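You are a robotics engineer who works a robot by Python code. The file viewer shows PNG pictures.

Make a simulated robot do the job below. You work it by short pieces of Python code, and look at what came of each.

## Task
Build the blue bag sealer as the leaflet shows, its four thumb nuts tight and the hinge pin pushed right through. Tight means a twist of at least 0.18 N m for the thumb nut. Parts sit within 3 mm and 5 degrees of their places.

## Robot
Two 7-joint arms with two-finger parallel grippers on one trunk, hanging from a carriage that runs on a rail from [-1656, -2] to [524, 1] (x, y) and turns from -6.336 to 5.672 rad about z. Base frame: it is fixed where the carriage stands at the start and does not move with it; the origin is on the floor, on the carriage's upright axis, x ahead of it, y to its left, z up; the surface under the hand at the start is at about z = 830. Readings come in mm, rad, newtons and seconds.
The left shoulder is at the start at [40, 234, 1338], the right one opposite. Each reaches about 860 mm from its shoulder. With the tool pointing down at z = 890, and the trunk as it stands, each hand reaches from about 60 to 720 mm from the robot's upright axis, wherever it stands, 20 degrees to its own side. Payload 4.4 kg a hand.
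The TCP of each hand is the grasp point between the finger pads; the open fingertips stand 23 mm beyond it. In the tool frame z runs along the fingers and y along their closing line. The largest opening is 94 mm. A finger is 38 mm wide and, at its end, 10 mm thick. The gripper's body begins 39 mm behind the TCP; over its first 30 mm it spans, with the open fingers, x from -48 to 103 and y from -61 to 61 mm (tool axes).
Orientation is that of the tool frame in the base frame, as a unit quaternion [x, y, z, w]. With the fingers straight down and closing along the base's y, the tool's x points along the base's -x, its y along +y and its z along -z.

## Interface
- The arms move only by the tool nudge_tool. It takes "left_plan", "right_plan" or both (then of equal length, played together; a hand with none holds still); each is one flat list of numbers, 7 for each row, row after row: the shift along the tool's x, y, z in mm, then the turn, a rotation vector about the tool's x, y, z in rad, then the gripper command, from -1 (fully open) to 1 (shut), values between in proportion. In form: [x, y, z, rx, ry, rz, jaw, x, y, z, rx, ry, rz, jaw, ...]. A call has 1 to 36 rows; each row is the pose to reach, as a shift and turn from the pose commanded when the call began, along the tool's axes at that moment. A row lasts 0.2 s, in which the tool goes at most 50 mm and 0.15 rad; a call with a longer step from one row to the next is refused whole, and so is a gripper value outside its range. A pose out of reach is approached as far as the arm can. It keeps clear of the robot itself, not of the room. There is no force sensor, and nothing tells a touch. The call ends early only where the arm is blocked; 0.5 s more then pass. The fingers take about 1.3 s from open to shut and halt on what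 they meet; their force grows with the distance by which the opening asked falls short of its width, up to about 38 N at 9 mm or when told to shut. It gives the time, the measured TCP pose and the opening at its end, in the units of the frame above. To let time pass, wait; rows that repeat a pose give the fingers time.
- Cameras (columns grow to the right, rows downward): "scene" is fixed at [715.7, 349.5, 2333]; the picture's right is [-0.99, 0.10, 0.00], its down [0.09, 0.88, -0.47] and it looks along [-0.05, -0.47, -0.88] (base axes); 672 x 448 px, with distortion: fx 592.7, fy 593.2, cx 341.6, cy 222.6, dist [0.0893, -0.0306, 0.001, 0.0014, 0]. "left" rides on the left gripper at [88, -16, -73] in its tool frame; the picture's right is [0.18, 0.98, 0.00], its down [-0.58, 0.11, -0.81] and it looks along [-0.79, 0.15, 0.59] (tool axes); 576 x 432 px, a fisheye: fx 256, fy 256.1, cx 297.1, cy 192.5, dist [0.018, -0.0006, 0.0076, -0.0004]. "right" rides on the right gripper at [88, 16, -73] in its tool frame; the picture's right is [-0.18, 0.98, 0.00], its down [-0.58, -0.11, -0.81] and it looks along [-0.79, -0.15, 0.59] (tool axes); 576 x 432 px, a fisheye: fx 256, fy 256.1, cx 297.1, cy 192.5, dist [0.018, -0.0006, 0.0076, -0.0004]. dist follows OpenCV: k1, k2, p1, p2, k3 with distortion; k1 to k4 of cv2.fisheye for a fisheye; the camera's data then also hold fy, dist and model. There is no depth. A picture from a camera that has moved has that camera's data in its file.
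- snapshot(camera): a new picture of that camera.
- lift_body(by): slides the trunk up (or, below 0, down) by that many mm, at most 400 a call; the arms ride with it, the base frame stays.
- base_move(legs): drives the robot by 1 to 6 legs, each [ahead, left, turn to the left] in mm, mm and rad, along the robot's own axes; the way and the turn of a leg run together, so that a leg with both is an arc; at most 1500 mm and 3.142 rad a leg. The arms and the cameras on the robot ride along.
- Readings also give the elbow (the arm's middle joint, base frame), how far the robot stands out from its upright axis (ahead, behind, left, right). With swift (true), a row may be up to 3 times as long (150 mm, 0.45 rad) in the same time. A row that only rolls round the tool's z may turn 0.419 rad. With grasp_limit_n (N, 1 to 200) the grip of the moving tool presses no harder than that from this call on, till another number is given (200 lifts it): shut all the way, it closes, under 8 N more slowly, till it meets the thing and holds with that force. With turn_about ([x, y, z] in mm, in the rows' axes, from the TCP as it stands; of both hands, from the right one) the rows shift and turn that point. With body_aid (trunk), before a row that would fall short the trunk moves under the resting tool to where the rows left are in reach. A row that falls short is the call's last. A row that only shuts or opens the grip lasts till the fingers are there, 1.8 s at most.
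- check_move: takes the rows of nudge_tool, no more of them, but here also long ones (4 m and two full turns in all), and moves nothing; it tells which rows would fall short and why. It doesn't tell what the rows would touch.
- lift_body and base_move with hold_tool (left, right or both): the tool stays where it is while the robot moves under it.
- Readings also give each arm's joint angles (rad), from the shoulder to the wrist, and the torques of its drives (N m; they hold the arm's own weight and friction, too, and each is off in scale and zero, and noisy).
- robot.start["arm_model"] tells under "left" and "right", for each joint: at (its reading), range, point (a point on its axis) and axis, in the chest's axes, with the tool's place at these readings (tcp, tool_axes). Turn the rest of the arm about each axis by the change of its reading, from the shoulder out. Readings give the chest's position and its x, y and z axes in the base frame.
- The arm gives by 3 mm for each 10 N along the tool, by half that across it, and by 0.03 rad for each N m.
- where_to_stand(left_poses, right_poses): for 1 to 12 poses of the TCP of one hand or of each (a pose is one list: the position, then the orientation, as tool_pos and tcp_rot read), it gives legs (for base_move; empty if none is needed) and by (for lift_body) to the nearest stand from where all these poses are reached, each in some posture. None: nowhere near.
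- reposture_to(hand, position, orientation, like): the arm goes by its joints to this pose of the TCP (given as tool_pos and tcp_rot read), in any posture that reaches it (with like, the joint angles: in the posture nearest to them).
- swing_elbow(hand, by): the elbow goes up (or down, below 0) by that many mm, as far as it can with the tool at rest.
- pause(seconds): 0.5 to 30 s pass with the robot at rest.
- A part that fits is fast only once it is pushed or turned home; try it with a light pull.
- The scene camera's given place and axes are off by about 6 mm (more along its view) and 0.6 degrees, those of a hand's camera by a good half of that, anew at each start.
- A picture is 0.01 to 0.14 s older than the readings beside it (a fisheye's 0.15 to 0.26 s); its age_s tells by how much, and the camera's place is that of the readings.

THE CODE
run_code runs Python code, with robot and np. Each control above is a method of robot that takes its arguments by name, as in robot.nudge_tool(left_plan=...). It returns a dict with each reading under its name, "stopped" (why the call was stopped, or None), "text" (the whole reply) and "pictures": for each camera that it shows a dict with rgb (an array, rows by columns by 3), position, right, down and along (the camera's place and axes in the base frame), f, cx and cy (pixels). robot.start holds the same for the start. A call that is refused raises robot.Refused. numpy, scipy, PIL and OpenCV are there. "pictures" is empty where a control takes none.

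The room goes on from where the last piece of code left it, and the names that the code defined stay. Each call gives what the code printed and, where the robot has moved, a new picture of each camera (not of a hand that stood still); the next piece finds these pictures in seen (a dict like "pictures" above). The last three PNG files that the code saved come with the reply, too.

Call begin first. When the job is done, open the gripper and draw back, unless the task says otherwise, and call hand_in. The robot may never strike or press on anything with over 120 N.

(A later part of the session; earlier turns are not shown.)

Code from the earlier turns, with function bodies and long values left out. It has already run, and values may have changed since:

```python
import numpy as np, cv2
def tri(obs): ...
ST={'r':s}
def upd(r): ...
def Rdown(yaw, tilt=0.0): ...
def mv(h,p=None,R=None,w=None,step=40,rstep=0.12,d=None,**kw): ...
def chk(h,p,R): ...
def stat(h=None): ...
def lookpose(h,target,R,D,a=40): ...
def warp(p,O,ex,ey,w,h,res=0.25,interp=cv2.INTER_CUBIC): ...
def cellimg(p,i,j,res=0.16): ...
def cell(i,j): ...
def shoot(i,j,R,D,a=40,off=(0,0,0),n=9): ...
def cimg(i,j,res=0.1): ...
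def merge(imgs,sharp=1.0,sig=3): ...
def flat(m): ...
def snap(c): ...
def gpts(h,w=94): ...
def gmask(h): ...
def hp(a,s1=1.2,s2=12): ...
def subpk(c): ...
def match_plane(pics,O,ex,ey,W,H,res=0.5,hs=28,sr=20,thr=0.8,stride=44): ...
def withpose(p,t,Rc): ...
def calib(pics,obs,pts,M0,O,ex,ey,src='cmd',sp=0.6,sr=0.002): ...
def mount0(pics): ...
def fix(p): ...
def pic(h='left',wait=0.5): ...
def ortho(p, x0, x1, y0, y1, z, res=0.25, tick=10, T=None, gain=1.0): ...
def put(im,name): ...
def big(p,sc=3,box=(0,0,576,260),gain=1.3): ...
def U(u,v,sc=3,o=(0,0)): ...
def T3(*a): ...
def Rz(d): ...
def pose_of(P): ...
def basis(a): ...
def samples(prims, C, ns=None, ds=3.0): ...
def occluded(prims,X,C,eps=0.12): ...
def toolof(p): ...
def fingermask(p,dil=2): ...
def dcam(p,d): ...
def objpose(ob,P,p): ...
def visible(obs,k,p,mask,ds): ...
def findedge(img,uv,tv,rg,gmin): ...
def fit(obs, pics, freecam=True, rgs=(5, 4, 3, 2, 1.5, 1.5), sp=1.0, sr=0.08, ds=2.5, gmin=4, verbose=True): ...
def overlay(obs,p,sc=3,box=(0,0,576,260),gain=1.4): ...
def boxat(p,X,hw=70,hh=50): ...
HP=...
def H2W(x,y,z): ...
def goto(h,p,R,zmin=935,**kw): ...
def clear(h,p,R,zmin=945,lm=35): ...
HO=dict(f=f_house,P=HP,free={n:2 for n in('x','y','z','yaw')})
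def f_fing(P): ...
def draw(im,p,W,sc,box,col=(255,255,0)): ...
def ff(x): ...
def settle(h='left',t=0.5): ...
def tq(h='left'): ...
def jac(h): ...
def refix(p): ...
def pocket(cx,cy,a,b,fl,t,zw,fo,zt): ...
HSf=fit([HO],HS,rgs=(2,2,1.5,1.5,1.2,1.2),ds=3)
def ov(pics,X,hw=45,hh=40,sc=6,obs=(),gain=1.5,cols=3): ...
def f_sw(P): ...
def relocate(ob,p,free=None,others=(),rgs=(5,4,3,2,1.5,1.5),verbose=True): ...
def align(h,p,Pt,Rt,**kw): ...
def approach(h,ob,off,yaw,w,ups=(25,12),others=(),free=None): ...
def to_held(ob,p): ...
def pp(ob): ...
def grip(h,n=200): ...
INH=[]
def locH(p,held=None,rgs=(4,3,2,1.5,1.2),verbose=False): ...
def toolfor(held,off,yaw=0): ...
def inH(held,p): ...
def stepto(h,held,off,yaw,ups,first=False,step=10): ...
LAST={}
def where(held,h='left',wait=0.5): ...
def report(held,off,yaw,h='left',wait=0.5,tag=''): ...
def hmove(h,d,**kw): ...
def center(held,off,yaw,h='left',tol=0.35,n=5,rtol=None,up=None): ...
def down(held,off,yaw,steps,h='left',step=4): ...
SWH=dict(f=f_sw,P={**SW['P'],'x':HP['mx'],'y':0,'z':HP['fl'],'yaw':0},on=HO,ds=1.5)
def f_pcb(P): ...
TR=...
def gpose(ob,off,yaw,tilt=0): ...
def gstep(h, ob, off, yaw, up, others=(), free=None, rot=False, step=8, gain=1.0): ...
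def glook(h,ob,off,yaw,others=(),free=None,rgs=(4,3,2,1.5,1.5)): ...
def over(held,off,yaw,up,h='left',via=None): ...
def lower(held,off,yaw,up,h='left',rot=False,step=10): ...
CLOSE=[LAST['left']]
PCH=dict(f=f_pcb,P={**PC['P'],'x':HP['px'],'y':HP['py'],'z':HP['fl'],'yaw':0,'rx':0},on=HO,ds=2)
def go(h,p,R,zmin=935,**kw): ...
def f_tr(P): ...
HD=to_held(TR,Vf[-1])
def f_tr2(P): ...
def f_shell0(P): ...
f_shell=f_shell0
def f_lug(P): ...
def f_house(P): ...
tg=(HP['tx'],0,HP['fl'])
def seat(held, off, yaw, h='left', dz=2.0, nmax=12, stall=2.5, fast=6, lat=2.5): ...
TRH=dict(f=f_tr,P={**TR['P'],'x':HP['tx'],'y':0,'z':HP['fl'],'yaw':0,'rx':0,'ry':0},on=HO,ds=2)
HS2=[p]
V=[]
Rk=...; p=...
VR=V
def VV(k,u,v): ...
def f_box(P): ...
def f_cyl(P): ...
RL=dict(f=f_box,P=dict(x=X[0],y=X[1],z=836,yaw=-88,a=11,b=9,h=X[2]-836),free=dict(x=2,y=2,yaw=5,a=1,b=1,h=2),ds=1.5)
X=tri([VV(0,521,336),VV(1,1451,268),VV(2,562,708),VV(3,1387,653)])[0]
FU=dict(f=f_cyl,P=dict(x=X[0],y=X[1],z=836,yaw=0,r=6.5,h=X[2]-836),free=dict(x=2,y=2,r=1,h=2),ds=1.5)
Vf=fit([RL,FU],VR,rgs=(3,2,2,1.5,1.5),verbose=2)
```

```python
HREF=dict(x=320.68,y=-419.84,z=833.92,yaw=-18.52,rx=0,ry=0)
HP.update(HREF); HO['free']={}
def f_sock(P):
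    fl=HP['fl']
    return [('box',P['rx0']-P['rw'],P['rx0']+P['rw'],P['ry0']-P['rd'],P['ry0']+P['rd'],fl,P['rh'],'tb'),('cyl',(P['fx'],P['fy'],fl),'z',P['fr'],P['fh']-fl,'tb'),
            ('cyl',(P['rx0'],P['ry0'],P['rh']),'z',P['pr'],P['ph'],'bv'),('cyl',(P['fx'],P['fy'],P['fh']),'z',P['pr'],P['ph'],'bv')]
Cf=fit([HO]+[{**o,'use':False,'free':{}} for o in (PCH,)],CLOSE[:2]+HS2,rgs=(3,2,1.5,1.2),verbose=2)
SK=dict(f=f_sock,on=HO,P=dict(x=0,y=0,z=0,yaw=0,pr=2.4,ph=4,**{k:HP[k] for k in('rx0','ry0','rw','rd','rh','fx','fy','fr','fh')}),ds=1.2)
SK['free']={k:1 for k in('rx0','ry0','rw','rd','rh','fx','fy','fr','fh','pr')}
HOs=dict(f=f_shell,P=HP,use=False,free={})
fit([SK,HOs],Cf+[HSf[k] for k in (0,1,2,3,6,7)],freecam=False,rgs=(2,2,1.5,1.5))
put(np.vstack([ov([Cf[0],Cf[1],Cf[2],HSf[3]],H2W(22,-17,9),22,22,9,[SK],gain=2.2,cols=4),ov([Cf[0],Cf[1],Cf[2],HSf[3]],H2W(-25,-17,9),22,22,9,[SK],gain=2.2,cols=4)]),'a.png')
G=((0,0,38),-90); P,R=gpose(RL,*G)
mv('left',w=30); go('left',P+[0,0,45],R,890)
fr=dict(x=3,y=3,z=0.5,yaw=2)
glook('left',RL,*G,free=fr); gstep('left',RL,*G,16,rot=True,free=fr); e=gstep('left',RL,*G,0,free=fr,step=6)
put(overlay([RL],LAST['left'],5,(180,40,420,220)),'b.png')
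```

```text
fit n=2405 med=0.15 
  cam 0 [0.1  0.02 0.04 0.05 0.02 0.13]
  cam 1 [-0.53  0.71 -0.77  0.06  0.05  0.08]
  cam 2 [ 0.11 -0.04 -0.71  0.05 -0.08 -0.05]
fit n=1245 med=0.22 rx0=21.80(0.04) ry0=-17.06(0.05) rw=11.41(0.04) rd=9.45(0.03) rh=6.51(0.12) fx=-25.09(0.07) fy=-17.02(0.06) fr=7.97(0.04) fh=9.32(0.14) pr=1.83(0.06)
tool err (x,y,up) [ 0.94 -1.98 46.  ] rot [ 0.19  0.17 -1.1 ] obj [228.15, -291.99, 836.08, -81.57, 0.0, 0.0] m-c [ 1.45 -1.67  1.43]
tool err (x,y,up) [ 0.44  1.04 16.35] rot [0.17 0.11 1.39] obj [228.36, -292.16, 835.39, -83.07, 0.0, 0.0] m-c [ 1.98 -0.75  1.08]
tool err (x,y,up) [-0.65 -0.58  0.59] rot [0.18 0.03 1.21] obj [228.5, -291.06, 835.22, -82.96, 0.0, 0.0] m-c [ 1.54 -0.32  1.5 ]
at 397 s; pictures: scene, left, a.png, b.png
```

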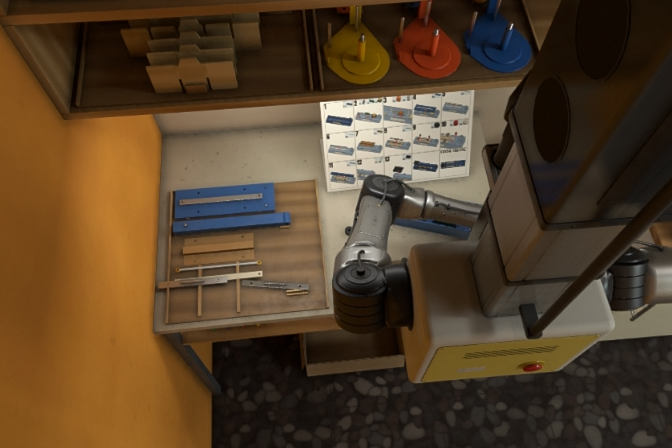

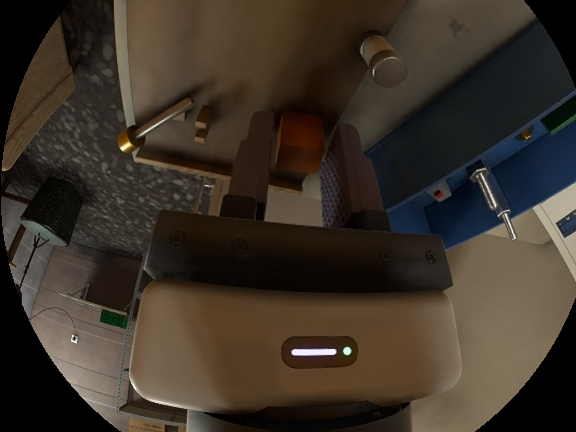

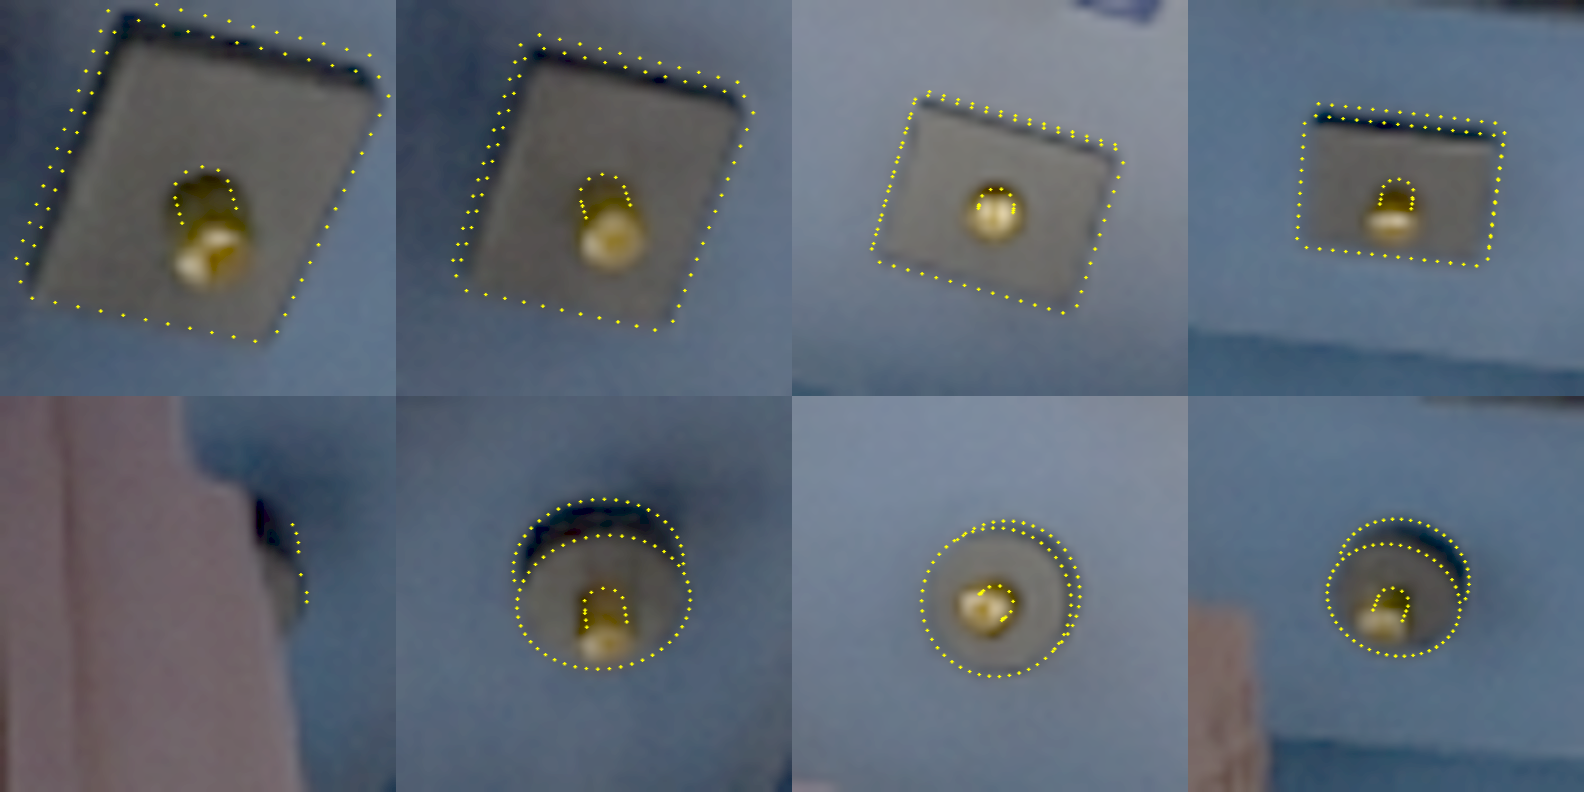

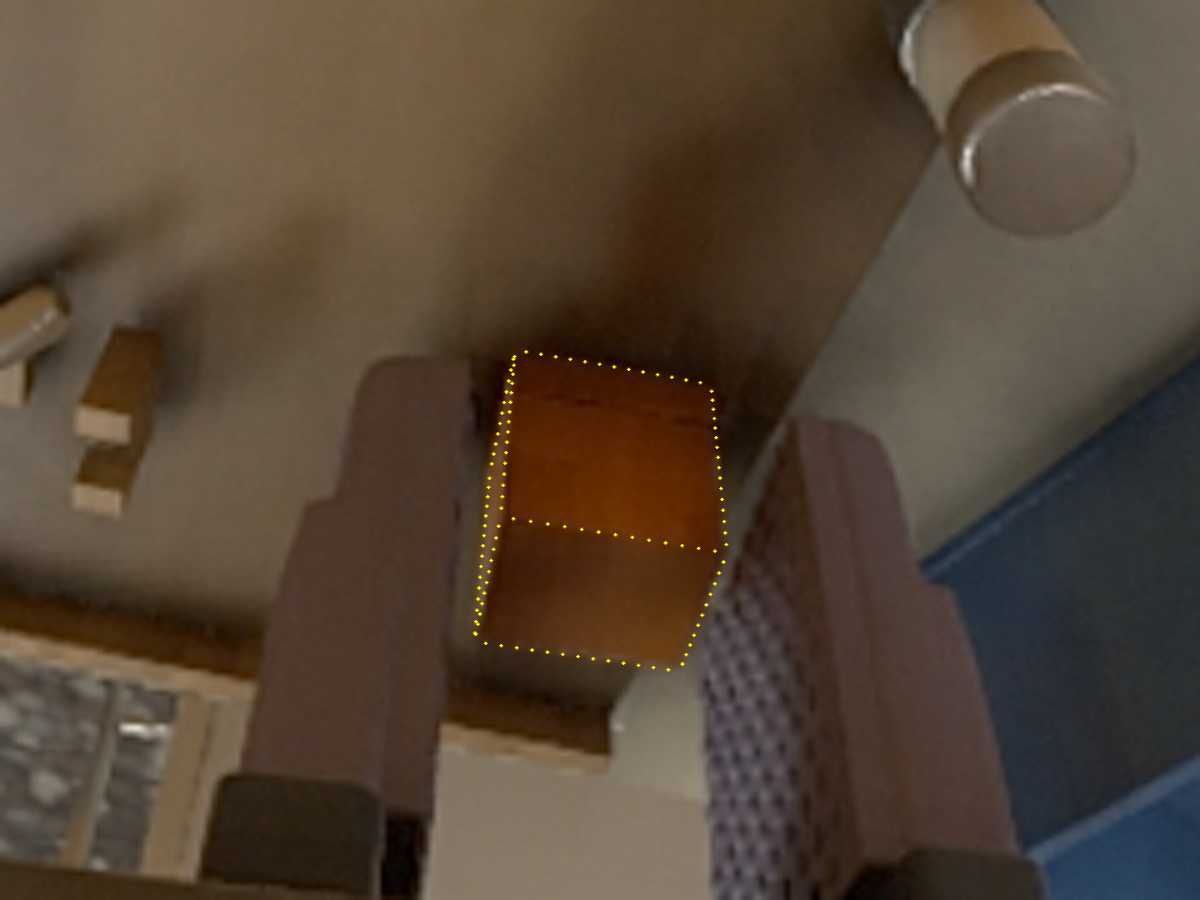

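```python
HP.update(rx0=21.8,ry0=-17.05,rw=11.1,rd=9.2,rh=7.7,fx=-25.09,fy=-17.02,fr=7.9,fh=9.6)
p=pic(); RL['P']['z']=835.7; relocate(RL,p,dict(x=3,y=3,z=0.3,yaw=2)); HD=to_held(RL,p); print(pp(HD)); HD['P'].update(y=0,yaw=-90,rx=0,ry=0)
grip('left',200)
mv('left',d=[0,0,20],step=10); mv('left',d=[0,0,80]); mv('left',[380,-350,975],Rdown(-108.5))
p=pic(); relocate(HD,p,dict(x=1,y=0.4,z=0.4,yaw=0.4,rx=0.7,ry=0.4),rgs=(3,2,1.5,1.5)); print(ST['r']['left_width'])
put(overlay([HD],p,5,(180,40,420,220)),'a.png')
tg=(HP['rx0'],HP['ry0'],HP['rh'])
over(HD,tg,0,75); lower(HD,tg,0,40,rot=True); lower(HD,tg,0,13); e=center(HD,tg,0,tol=0.45)
put(overlay([HO,HD,PCH],LAST['left'],5,(160,20,460,200),gain=2),'b.png')
```

```text
fit n=101 med=0.24 x=228.84(0.20) y=-290.97(0.08) z=835.55(0.23) yaw=-82.80(0.43)
{'x': 1.04, 'y': 0.6, 'z': -38.37, 'yaw': -91.05, 'rx': 0.01, 'ry': -0.17}
width 20.9
fit n=32 med=0.20 x=1.16(0.28) y=-0.05(0.19) z=-38.61(0.35) yaw=-89.95(0.38) rx=-0.02(0.36) ry=0.05(0.39)
20.9
over pos [ 1.94 -0.55 75.63] rot [ 0.02  0.29 -0.33] m-c [ 2.22 -1.48  0.19] H [ 320.88 -420.12  833.5   -18.54] w 20.9
to40 pos [-1.53  1.01 40.66] rot [ 0.13 -0.21  0.14] m-c [ 0.31 -0.58  0.51] H [ 320.26 -420.55  833.18  -18.46] w 20.9
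to13 pos [-1.1  -0.48 11.94] rot [ 0.12 -0.17  0.16] m-c [-0.31 -1.15 -0.26] H [ 321.06 -421.02  833.44  -18.54] w 20.9
c pos [-1.01 -0.57 12.17] rot [ 0.13 -0.17  0.16] m-c [-0.21 -1.25 -0.16] H [ 321.11 -421.    833.31  -18.53] w 20.9
c pos [ 0.04  0.72 12.12] rot [ 0.12 -0.18  0.14] m-c [-0.29 -0.22  0.64] H [ 320.59 -420.64  834.19  -18.47] w 20.9
c pos [ 1.19 -0.07 12.08] rot [ 0.14 -0.18  0.16] m-c [ 0.32 -0.39  0.18] H [ 320.12 -420.32  833.76  -18.52] w 20.9
c pos [ 0.4  -0.3  13.05] rot [ 0.13 -0.19  0.17] m-c [ 0.56 -1.62  0.69] H [ 320.16 -421.12  833.34  -18.5 ] w 20.9
c pos [-0.89  0.51 12.94] rot [ 0.13 -0.19  0.15] m-c [ 0.12 -0.08  0.98] H [ 320.43 -420.38  833.73  -18.48] w 20.9
c pos [ 0.17 -0.28 12.93] rot [ 0.13 -0.18  0.16] m-c [ 0.64 -0.62  0.57] H [ 320.82 -420.53  833.31  -18.51] w 20.9
at 414 s; pictures: scene, left, a.png, b.png
```

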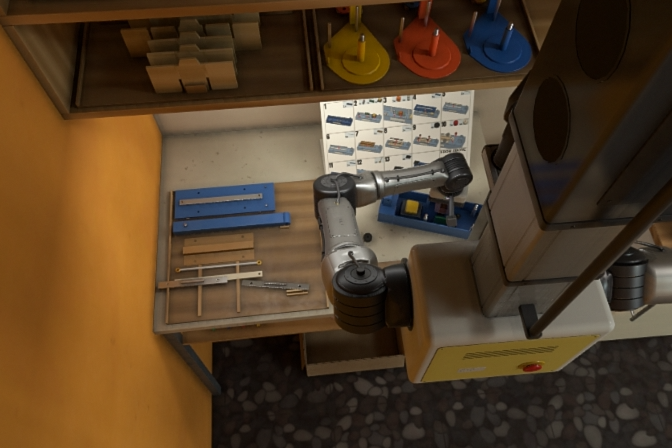

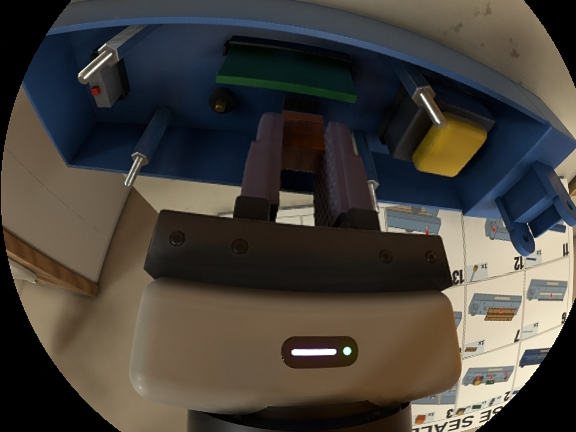

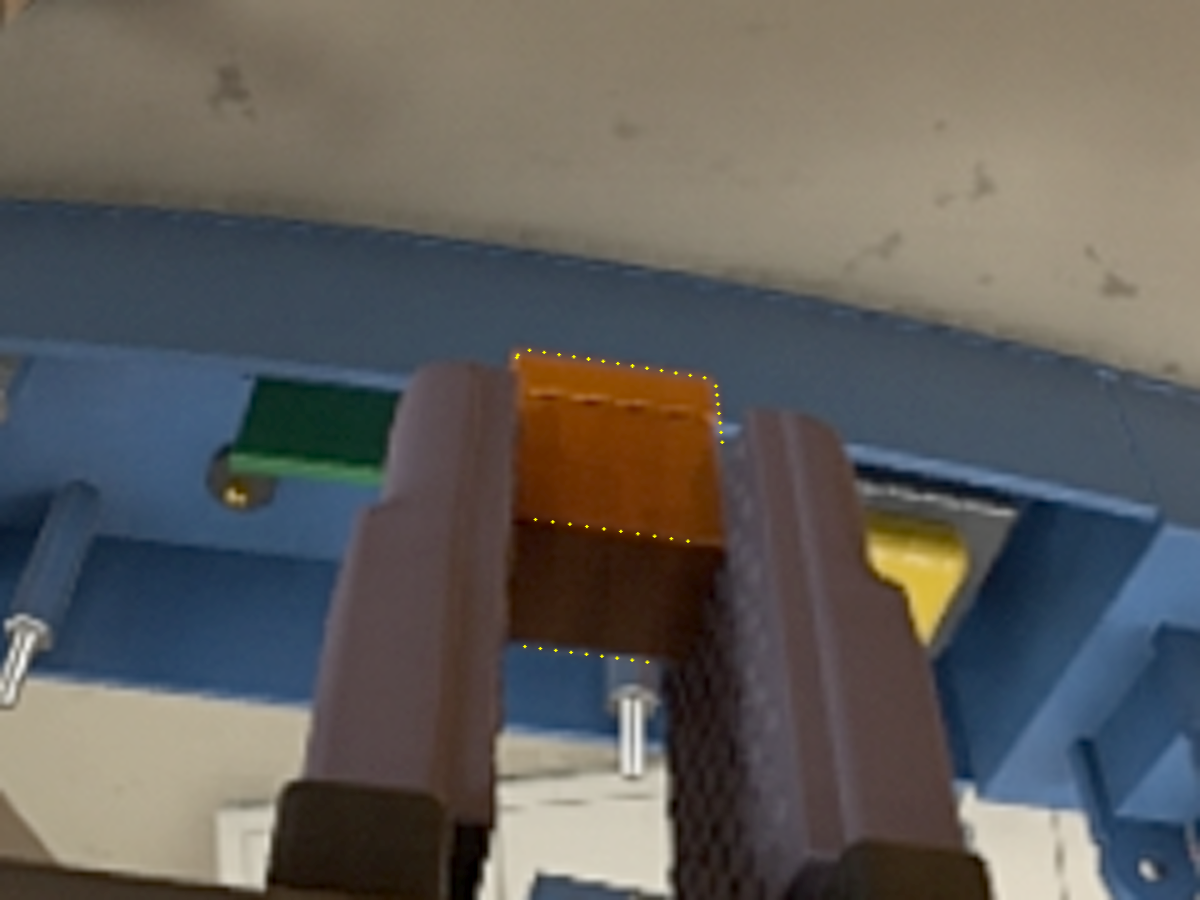

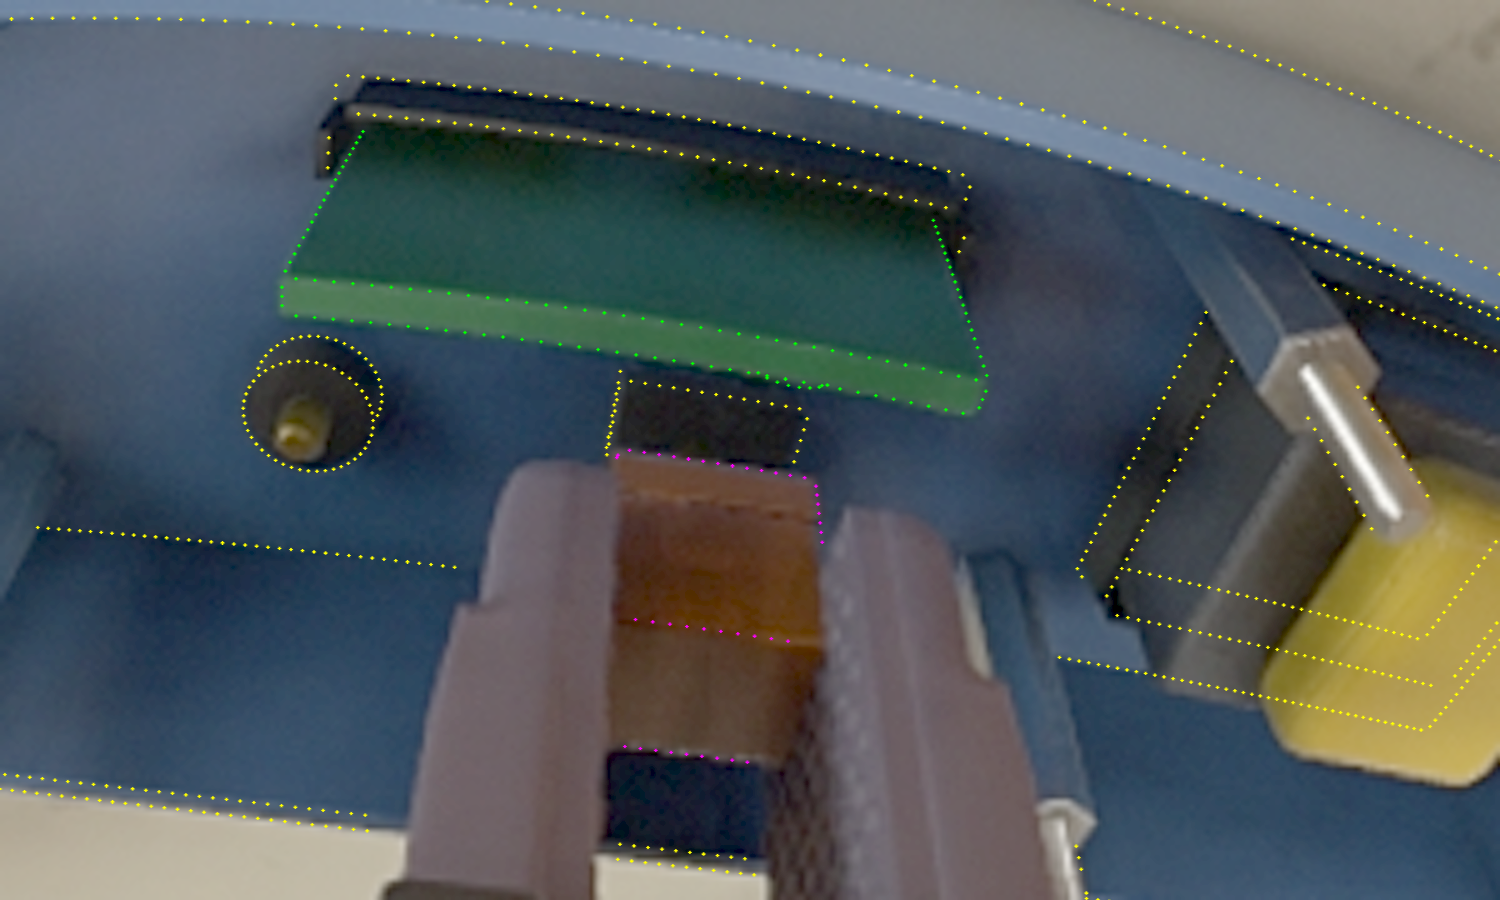

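```python
e,lag=seat(HD,tg,0,fast=20,stall=3)
put(overlay([HO,HD,PCH],LAST['left'],5,(160,20,460,200),gain=2),'b.png')
```

```text
s0 pos [ 0.16 -0.28 12.93] rot [ 0.12 -0.18  0.16] m-c [ 0.64 -0.62  0.57] H [ 320.83 -420.53  833.31  -18.51] w 20.9
s pos [ 0.34 -0.27 10.74] rot [ 0.13 -0.17  0.15] m-c [ 0.77 -0.21  0.75] H [ 320.86 -420.09  833.67  -18.5 ] w 20.9
s pos [0.   0.52 8.23] rot [ 0.25 -0.13  0.13] m-c [ 0.21 -0.82 -0.09] H [ 320.26 -421.54  833.35  -18.46] w 20.9
s pos [0.03 0.53 6.92] rot [ 0.36 -0.11  0.12] m-c [-0.2  -0.22  1.55] H [ 319.84 -420.85  834.31  -18.46] w 20.9
s pos [0.04 0.58 6.22] rot [0.36 0.02 0.08] m-c [1.1  0.35 1.88] H [ 321.08 -420.32  833.31  -18.47] w 20.9
s pos [0.03 0.6  5.61] rot [0.38 0.04 0.07] m-c [0.74 0.42 3.46] H [ 320.75 -420.23  833.49  -18.54] w 20.9
s pos [0.09 0.61 4.2 ] rot [ 0.47 -0.09  0.05] m-c [0.99 0.19 4.92] H [ 320.99 -420.44  834.38  -18.48] w 20.9
lag 3.26
at 420 s; pictures: scene, left, b.png
```

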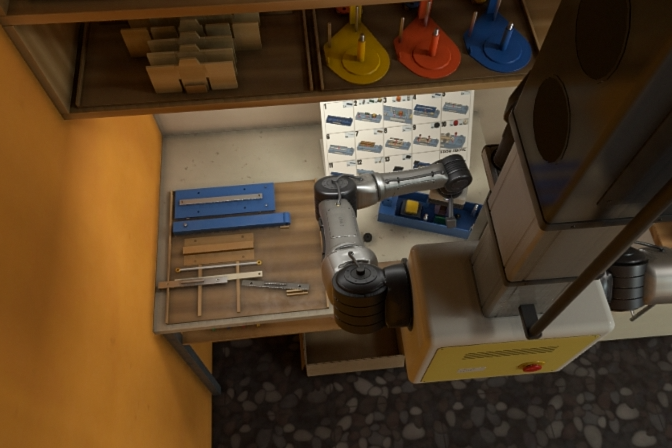

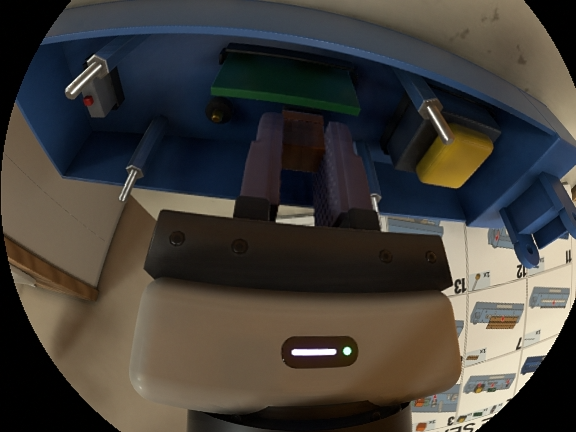

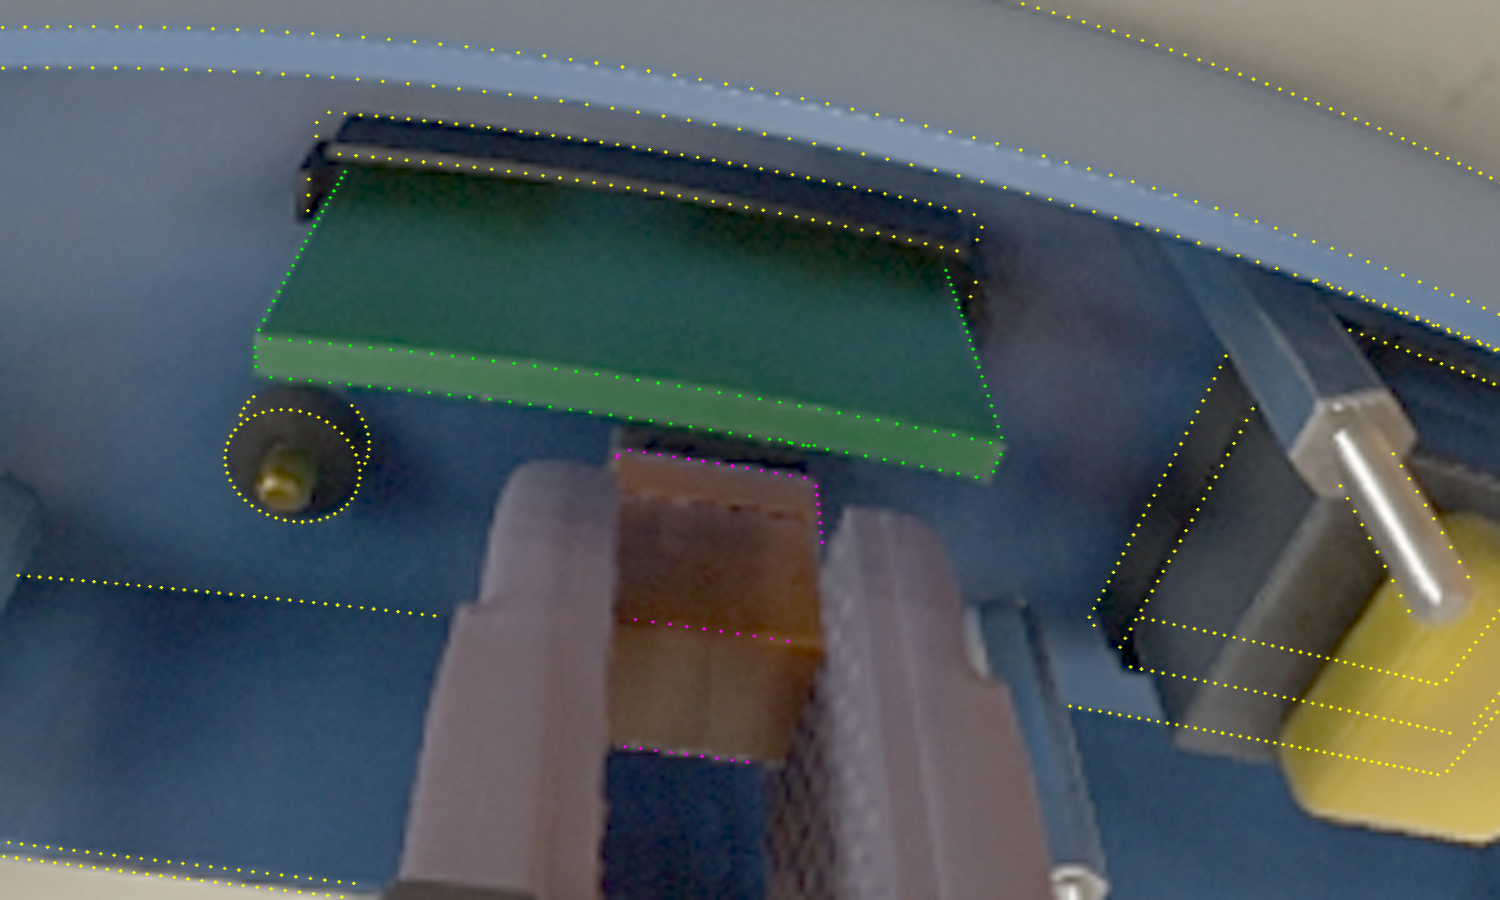

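```python
e,lag=seat(HD,tg,0,fast=20,stall=4.5,dz=1.5)
relocate(HD,LAST['left'],dict(x=0.5,y=0.2,z=1,yaw=0.3,rx=1,ry=0.3),rgs=(2,1.5,1.5))
put(overlay([HO,HD,PCH],LAST['left'],5,(160,20,460,200),gain=2),'b.png')
```

```text
s0 pos [0.07 0.61 4.2 ] rot [ 0.47 -0.1   0.05] m-c [0.99 0.19 4.92] H [ 321.   -420.45  834.38  -18.49] w 20.9
s pos [0.02 0.56 3.99] rot [ 0.46 -0.12  0.06] m-c [0.94 0.19 6.21] H [ 321.03 -420.4   834.39  -18.49] w 20.9
s pos [0.05 0.6  1.28] rot [ 0.41 -0.12  0.04] m-c [ 1.08 -0.14  4.5 ] H [ 321.16 -420.82  833.86  -18.48] w 20.9
s pos [0.03 0.6  1.21] rot [ 0.41 -0.11  0.02] m-c [ 1.02 -0.14  5.91] H [ 321.08 -420.8   833.87  -18.47] w 20.9
s pos [0.04 0.58 1.16] rot [ 0.41 -0.1   0.01] m-c [ 1.01 -0.14  7.36] H [ 321.07 -420.78  833.86  -18.46] w 20.9
s pos [0.04 0.59 1.14] rot [ 0.43 -0.11 -0.02] m-c [ 0.99 -0.23  8.84] H [ 321.04 -420.87  833.87  -18.45] w 20.9
s pos [0.   0.56 1.08] rot [ 0.44 -0.12 -0.04] m-c [ 0.99 -0.21 10.28] H [ 321.17 -420.83  833.84  -18.49] w 20.9
lag 5.88
fit n=32 med=0.18 x=1.41(0.29) y=-0.07(0.15) z=-38.52(0.39) yaw=-89.91(0.29) rx=1.16(0.47) ry=0.09(0.29)
at 425 s; pictures: scene, left, b.png
```

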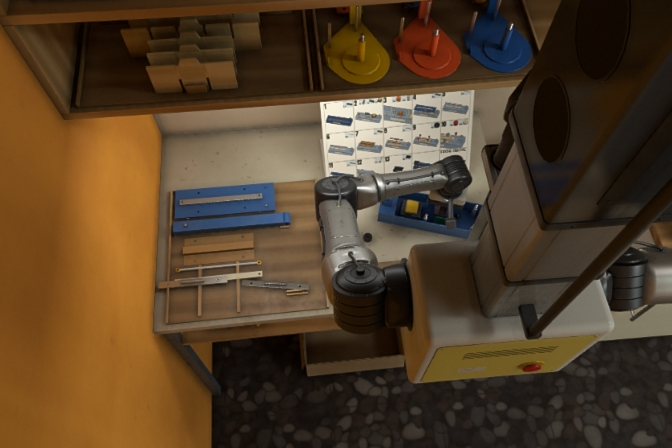

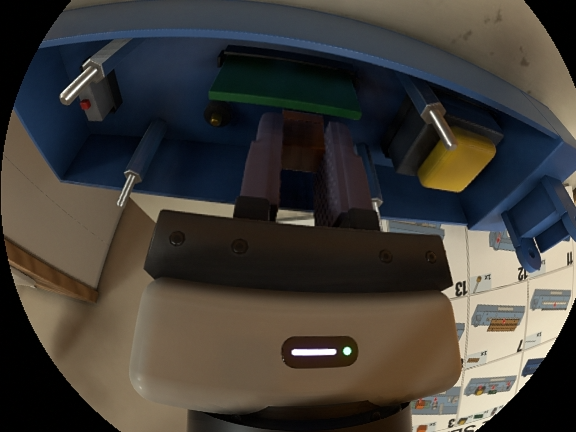

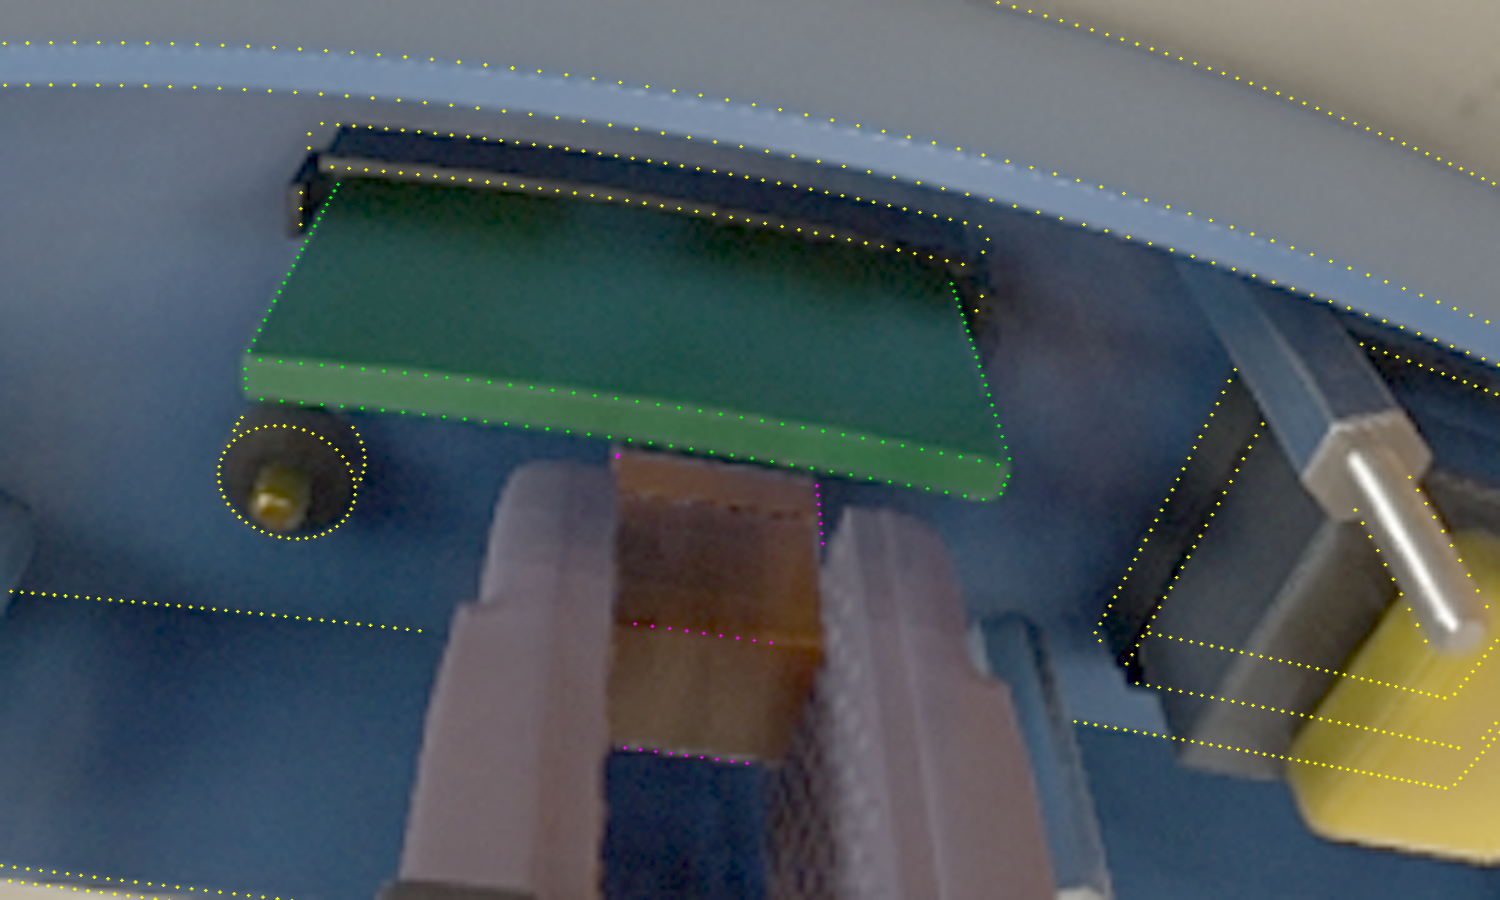

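```python
e=down(HD,tg,0,[-6,-3.5,-1.5,-1]); print(tq())
e=down(HD,tg,0,[2.5])
mv('left',w=28); upd(robot.pause(seconds=0.4))
mv('left',d=[0,0,20],step=6); mv('left',d=[0,0,50],step=15)
RLH=dict(f=f_box,P={**RL['P'],'x':HP['rx0'],'y':HP['ry0'],'z':HP['rh'],'yaw':0},on=HO,ds=1.5)
mv('left',w=70,d=[0,0,10]); Rk=Rdown(-160,10); go('left',lookpose('left',H2W(10,-10,15),Rk,215,30),Rk,915)
p=pic(); locH(p); relocate(RLH,p,dict(x=.3,y=.3,z=1.5,yaw=3),others=[HO,PCH],rgs=(3,2,1.5,1.5)); INH.append(RLH)
put(overlay([HO,RLH,PCH,TRH],p,6,(190,0,440,170),gain=2),'a.png')
```

```text
d-6.0 pos [0.04 0.81 1.18] rot [ 1.34 -0.08  0.09] m-c [ 0.8  -0.13  4.29] H [ 320.89 -420.89  833.85  -18.56] w 20.9
d-3.5 pos [0.03 0.83 1.22] rot [ 1.38 -0.05  0.12] m-c [ 0.82 -0.14  0.85] H [ 320.91 -420.92  833.86  -18.49] w 20.9
d-1.5 pos [0.02 0.83 1.24] rot [ 1.37 -0.05  0.16] m-c [ 0.79 -0.15 -0.65] H [ 320.88 -420.92  833.85  -18.52] w 20.9
d-1.0 pos [0.07 0.85 1.3 ] rot [ 1.37 -0.05  0.18] m-c [ 0.81 -0.11 -1.59] H [ 320.86 -420.89  833.84  -18.52] w 20.9
[25.14 -3.61 10.4   4.41 -0.44 -0.09 -0.16]
d2.5 pos [0.06 0.84 1.28] rot [ 1.42 -0.05  0.17] m-c [ 0.81 -0.13  0.92] H [ 320.91 -420.87  833.87  -18.52] w 20.9
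Traceback (most recent call last):
  File "code56", line 4, in <module>
    mv('left',w=28); upd(robot.pause(seconds=0.4))
                         ~~~~~~~~~~~^^^^^^^^^^^^^
Refused: 0.4 is not a number from 0.5 to 30
at 431 s; pictures: scene, left
```

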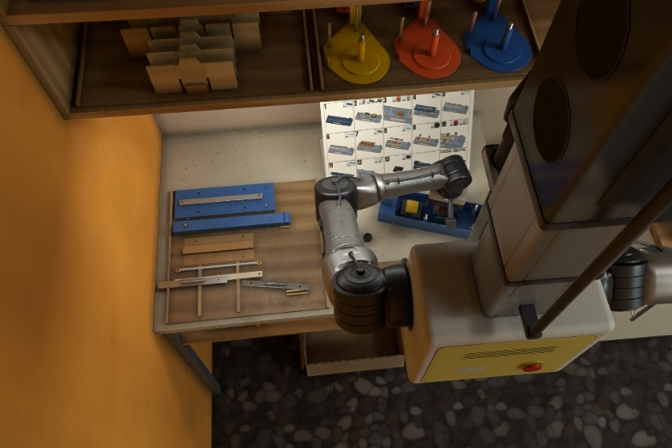

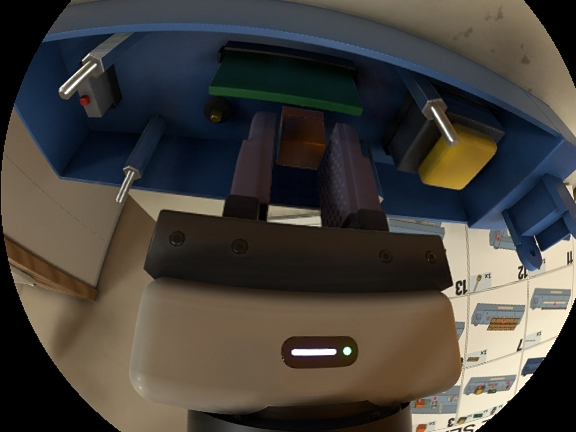

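```python
mv('left',d=[0,0,20],step=6); mv('left',d=[0,0,50],step=15)
RLH=dict(f=f_box,P={**RL['P'],'x':HP['rx0'],'y':HP['ry0'],'z':HP['rh'],'yaw':0},on=HO,ds=1.5)
mv('left',w=70,d=[0,0,10]); Rk=Rdown(-175,5); go('left',lookpose('left',H2W(10,-10,15),Rk,215,30),Rk,915)
p=pic(); locH(p); relocate(RLH,p,dict(x=.3,y=.3,z=1.5,yaw=3),others=[HO,PCH],rgs=(3,2,1.5,1.5)); INH.append(RLH)
put(overlay([HO,RLH,PCH,TRH],p,6,(190,0,440,170),gain=2),'a.png')
FU['P']['yaw']=0
G=((0,0,38),-175); P,R=gpose(FU,*G)
mv('left',w=26); go('left',P+[0,0,70],R,905); mv('left',P+[0,0,40],R)
fr=dict(x=3,y=3,z=0.3); FU['P']['z']=835.7
glook('left',FU,*G,free=fr); gstep('left',FU,*G,18,rot=True,free=fr); e=gstep('left',FU,*G,0,free=fr,step=6)
put(overlay([FU],LAST['left'],5,(180,40,420,220)),'b.png')
```

```text
fit n=126 med=0.15 x=21.93(0.17) y=-16.91(0.16) z=8.86(0.50) yaw=0.50(0.44)
tool err (x,y,up) [ 0.08 -0.56 40.66] rot [0.47 0.   0.03] obj [287.94, -307.21, 835.69, 0.0, 0.0, 0.0] m-c [ 1.45 -1.1   0.45]
tool err (x,y,up) [-0.24 -0.99 19.68] rot [-0.01  0.05  0.03] obj [287.57, -307.03, 835.73, 0.0, 0.0, 0.0] m-c [ 0.93 -1.93  2.17]
tool err (x,y,up) [ 0.28  0.33 -0.56] rot [-0.05  0.11  0.  ] obj [287.19, -306.94, 835.67, 0.0, 0.0, 0.0] m-c [ 0.79 -1.5   1.55]
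at 444 s; pictures: scene, left, a.png, b.png
```

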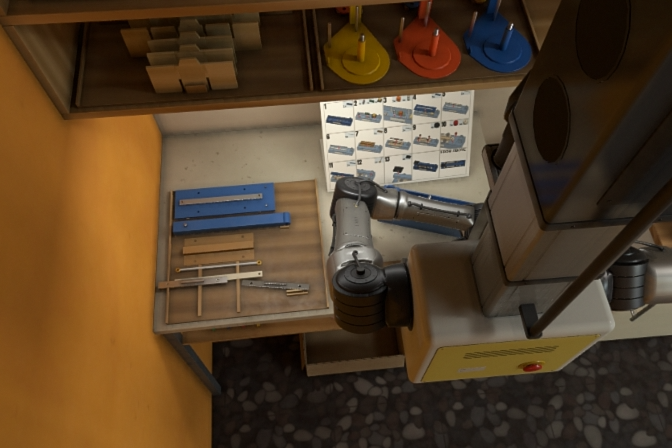

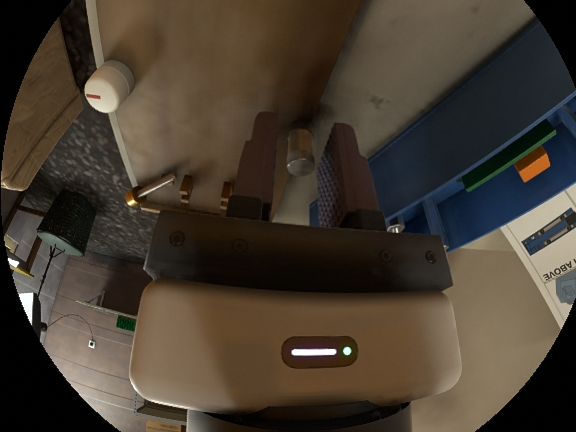

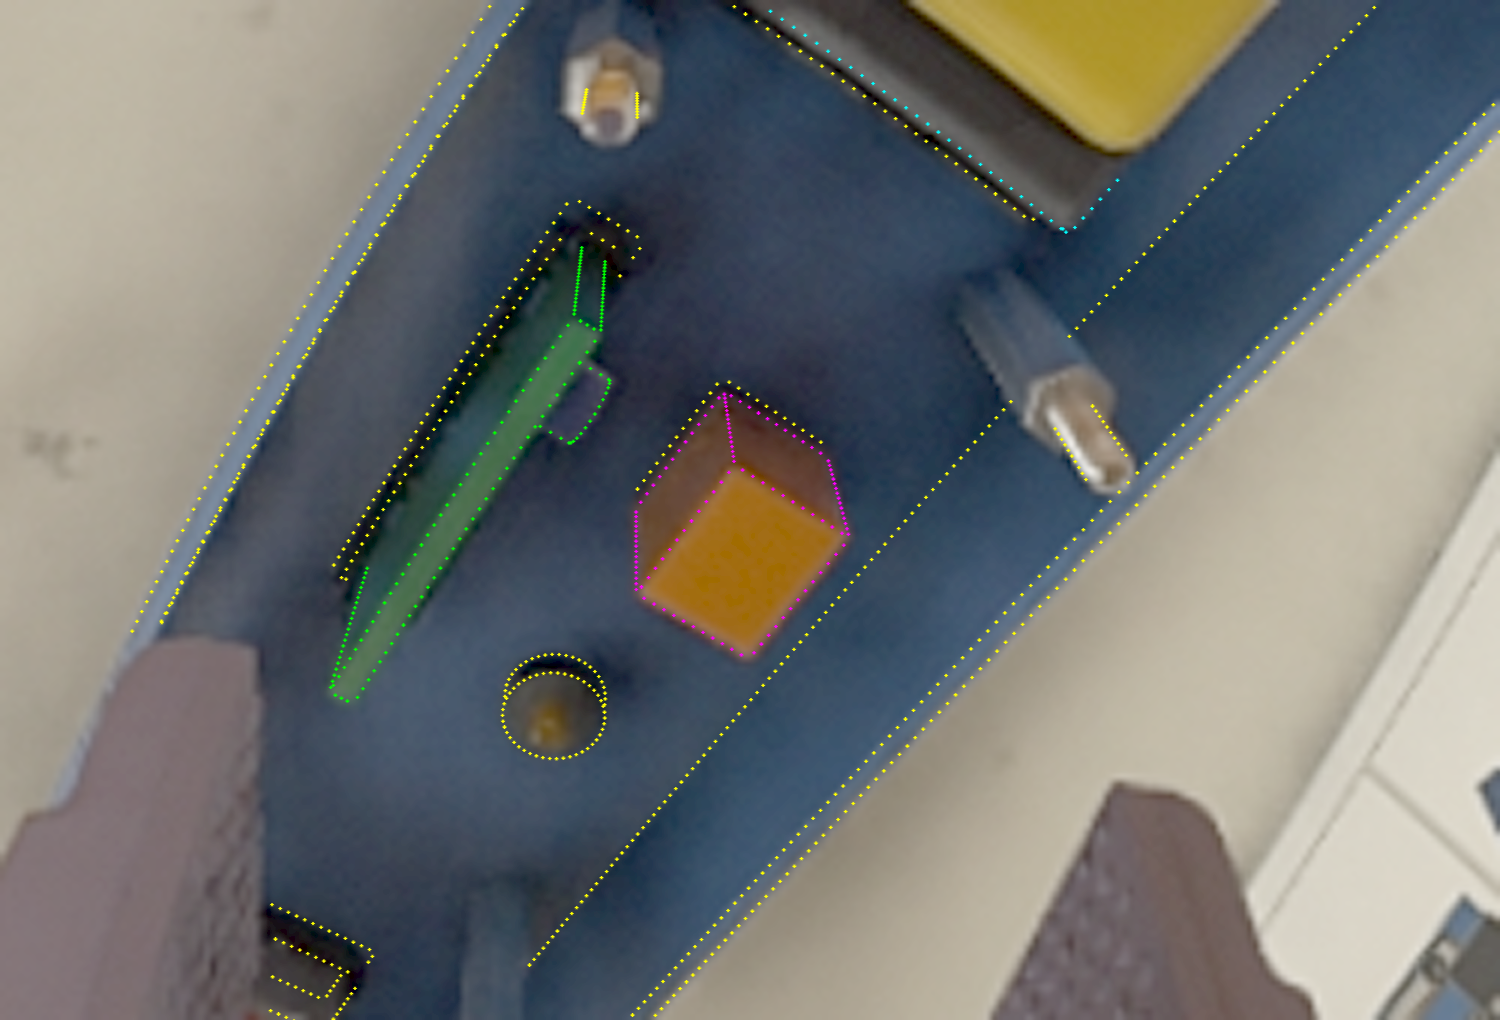

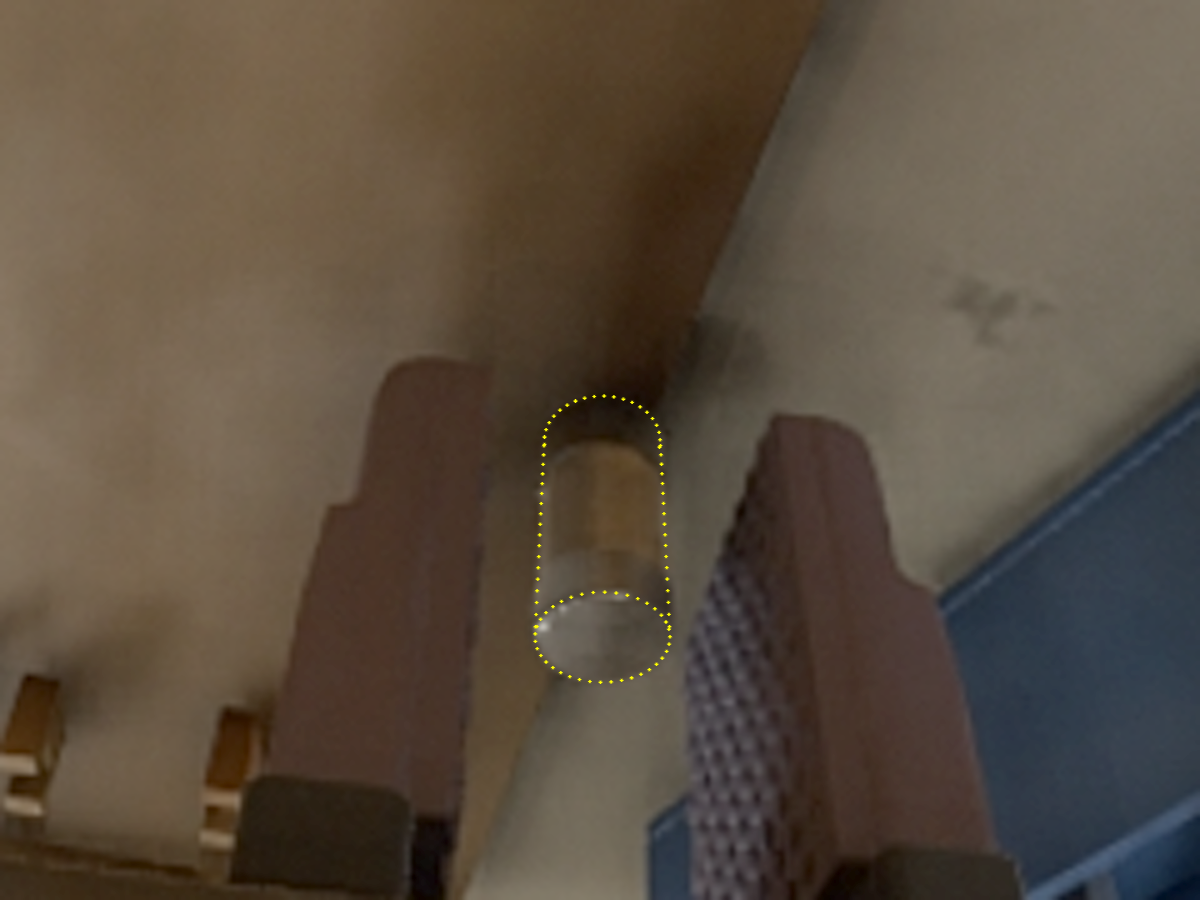

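```python
G=((0,0,27.5),-175); e=gstep('left',FU,*G,0,free=fr,step=5)
HD=to_held(FU,LAST['left']); print(pp(HD)); HD['P'].update(y=0,yaw=-90,rx=0,ry=0)
grip('left',200)
mv('left',d=[0,0,20],step=10); mv('left',d=[0,0,80]); mv('left',[380,-330,965],Rdown(-108.5,12))
p=pic(); relocate(HD,p,dict(x=1,y=0.4,z=0.4,rx=1,ry=0.4),rgs=(3,2,1.5,1.5)); print(ST['r']['left_width'])
put(overlay([HD],p,8,(240,90,370,200)),'a.png')
tg=(HP['fx'],HP['fy'],HP['fh'])
over(HD,tg,0,75); lower(HD,tg,0,40,rot=True); lower(HD,tg,0,13); e=center(HD,tg,0,tol=0.5)
put(overlay([HO,HD,PCH,RLH],LAST['left'],5,(160,20,460,200),gain=2),'b.png')
```

```text
tool err (x,y,up) [ 1.56 -0.02  0.77] rot [-0.    0.07  0.02] obj [286.59, -306.27, 835.7, 0.0, 0.0, 0.0] m-c [ 1.75 -0.71  2.35]
{'x': -1.53, 'y': 0.02, 'z': -28.27, 'yaw': -5.02, 'rx': 0.0, 'ry': -0.07}
width 12.9
fit n=14 med=0.15 x=-1.40(0.33) y=-0.23(0.26) z=-28.03(0.36) rx=1.14(0.67) ry=0.05(0.40)
12.8
over pos [ 0.99 -0.06 73.19] rot [ 0.33  0.17 -0.22] m-c [ 1.19 -0.91 -0.63] H [ 320.48 -420.5   833.68  -18.38] w 12.8
to40 pos [-0.24  0.53 42.43] rot [-0.17  0.09 -0.25] m-c [ 1.63 -1.01  0.9 ] H [ 320.98 -421.28  832.81  -18.5 ] w 12.8
to13 pos [-1.19  0.15 12.85] rot [-0.15  0.1  -0.25] m-c [-0.57 -0.76  2.11] H [ 319.73 -421.6   834.15  -18.5 ] w 12.8
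c pos [-1.26  0.14 12.93] rot [-0.15  0.11 -0.25] m-c [-0.58 -0.66  2.21] H [ 319.8  -421.52  834.17  -18.5 ] w 12.8
c pos [-0.24  0.41 11.84] rot [-0.12  0.1  -0.25] m-c [-0.23  1.35  0.92] H [ 320.17 -419.92  833.98  -18.52] w 12.8
at 459 s; pictures: scene, left, a.png, b.png
```

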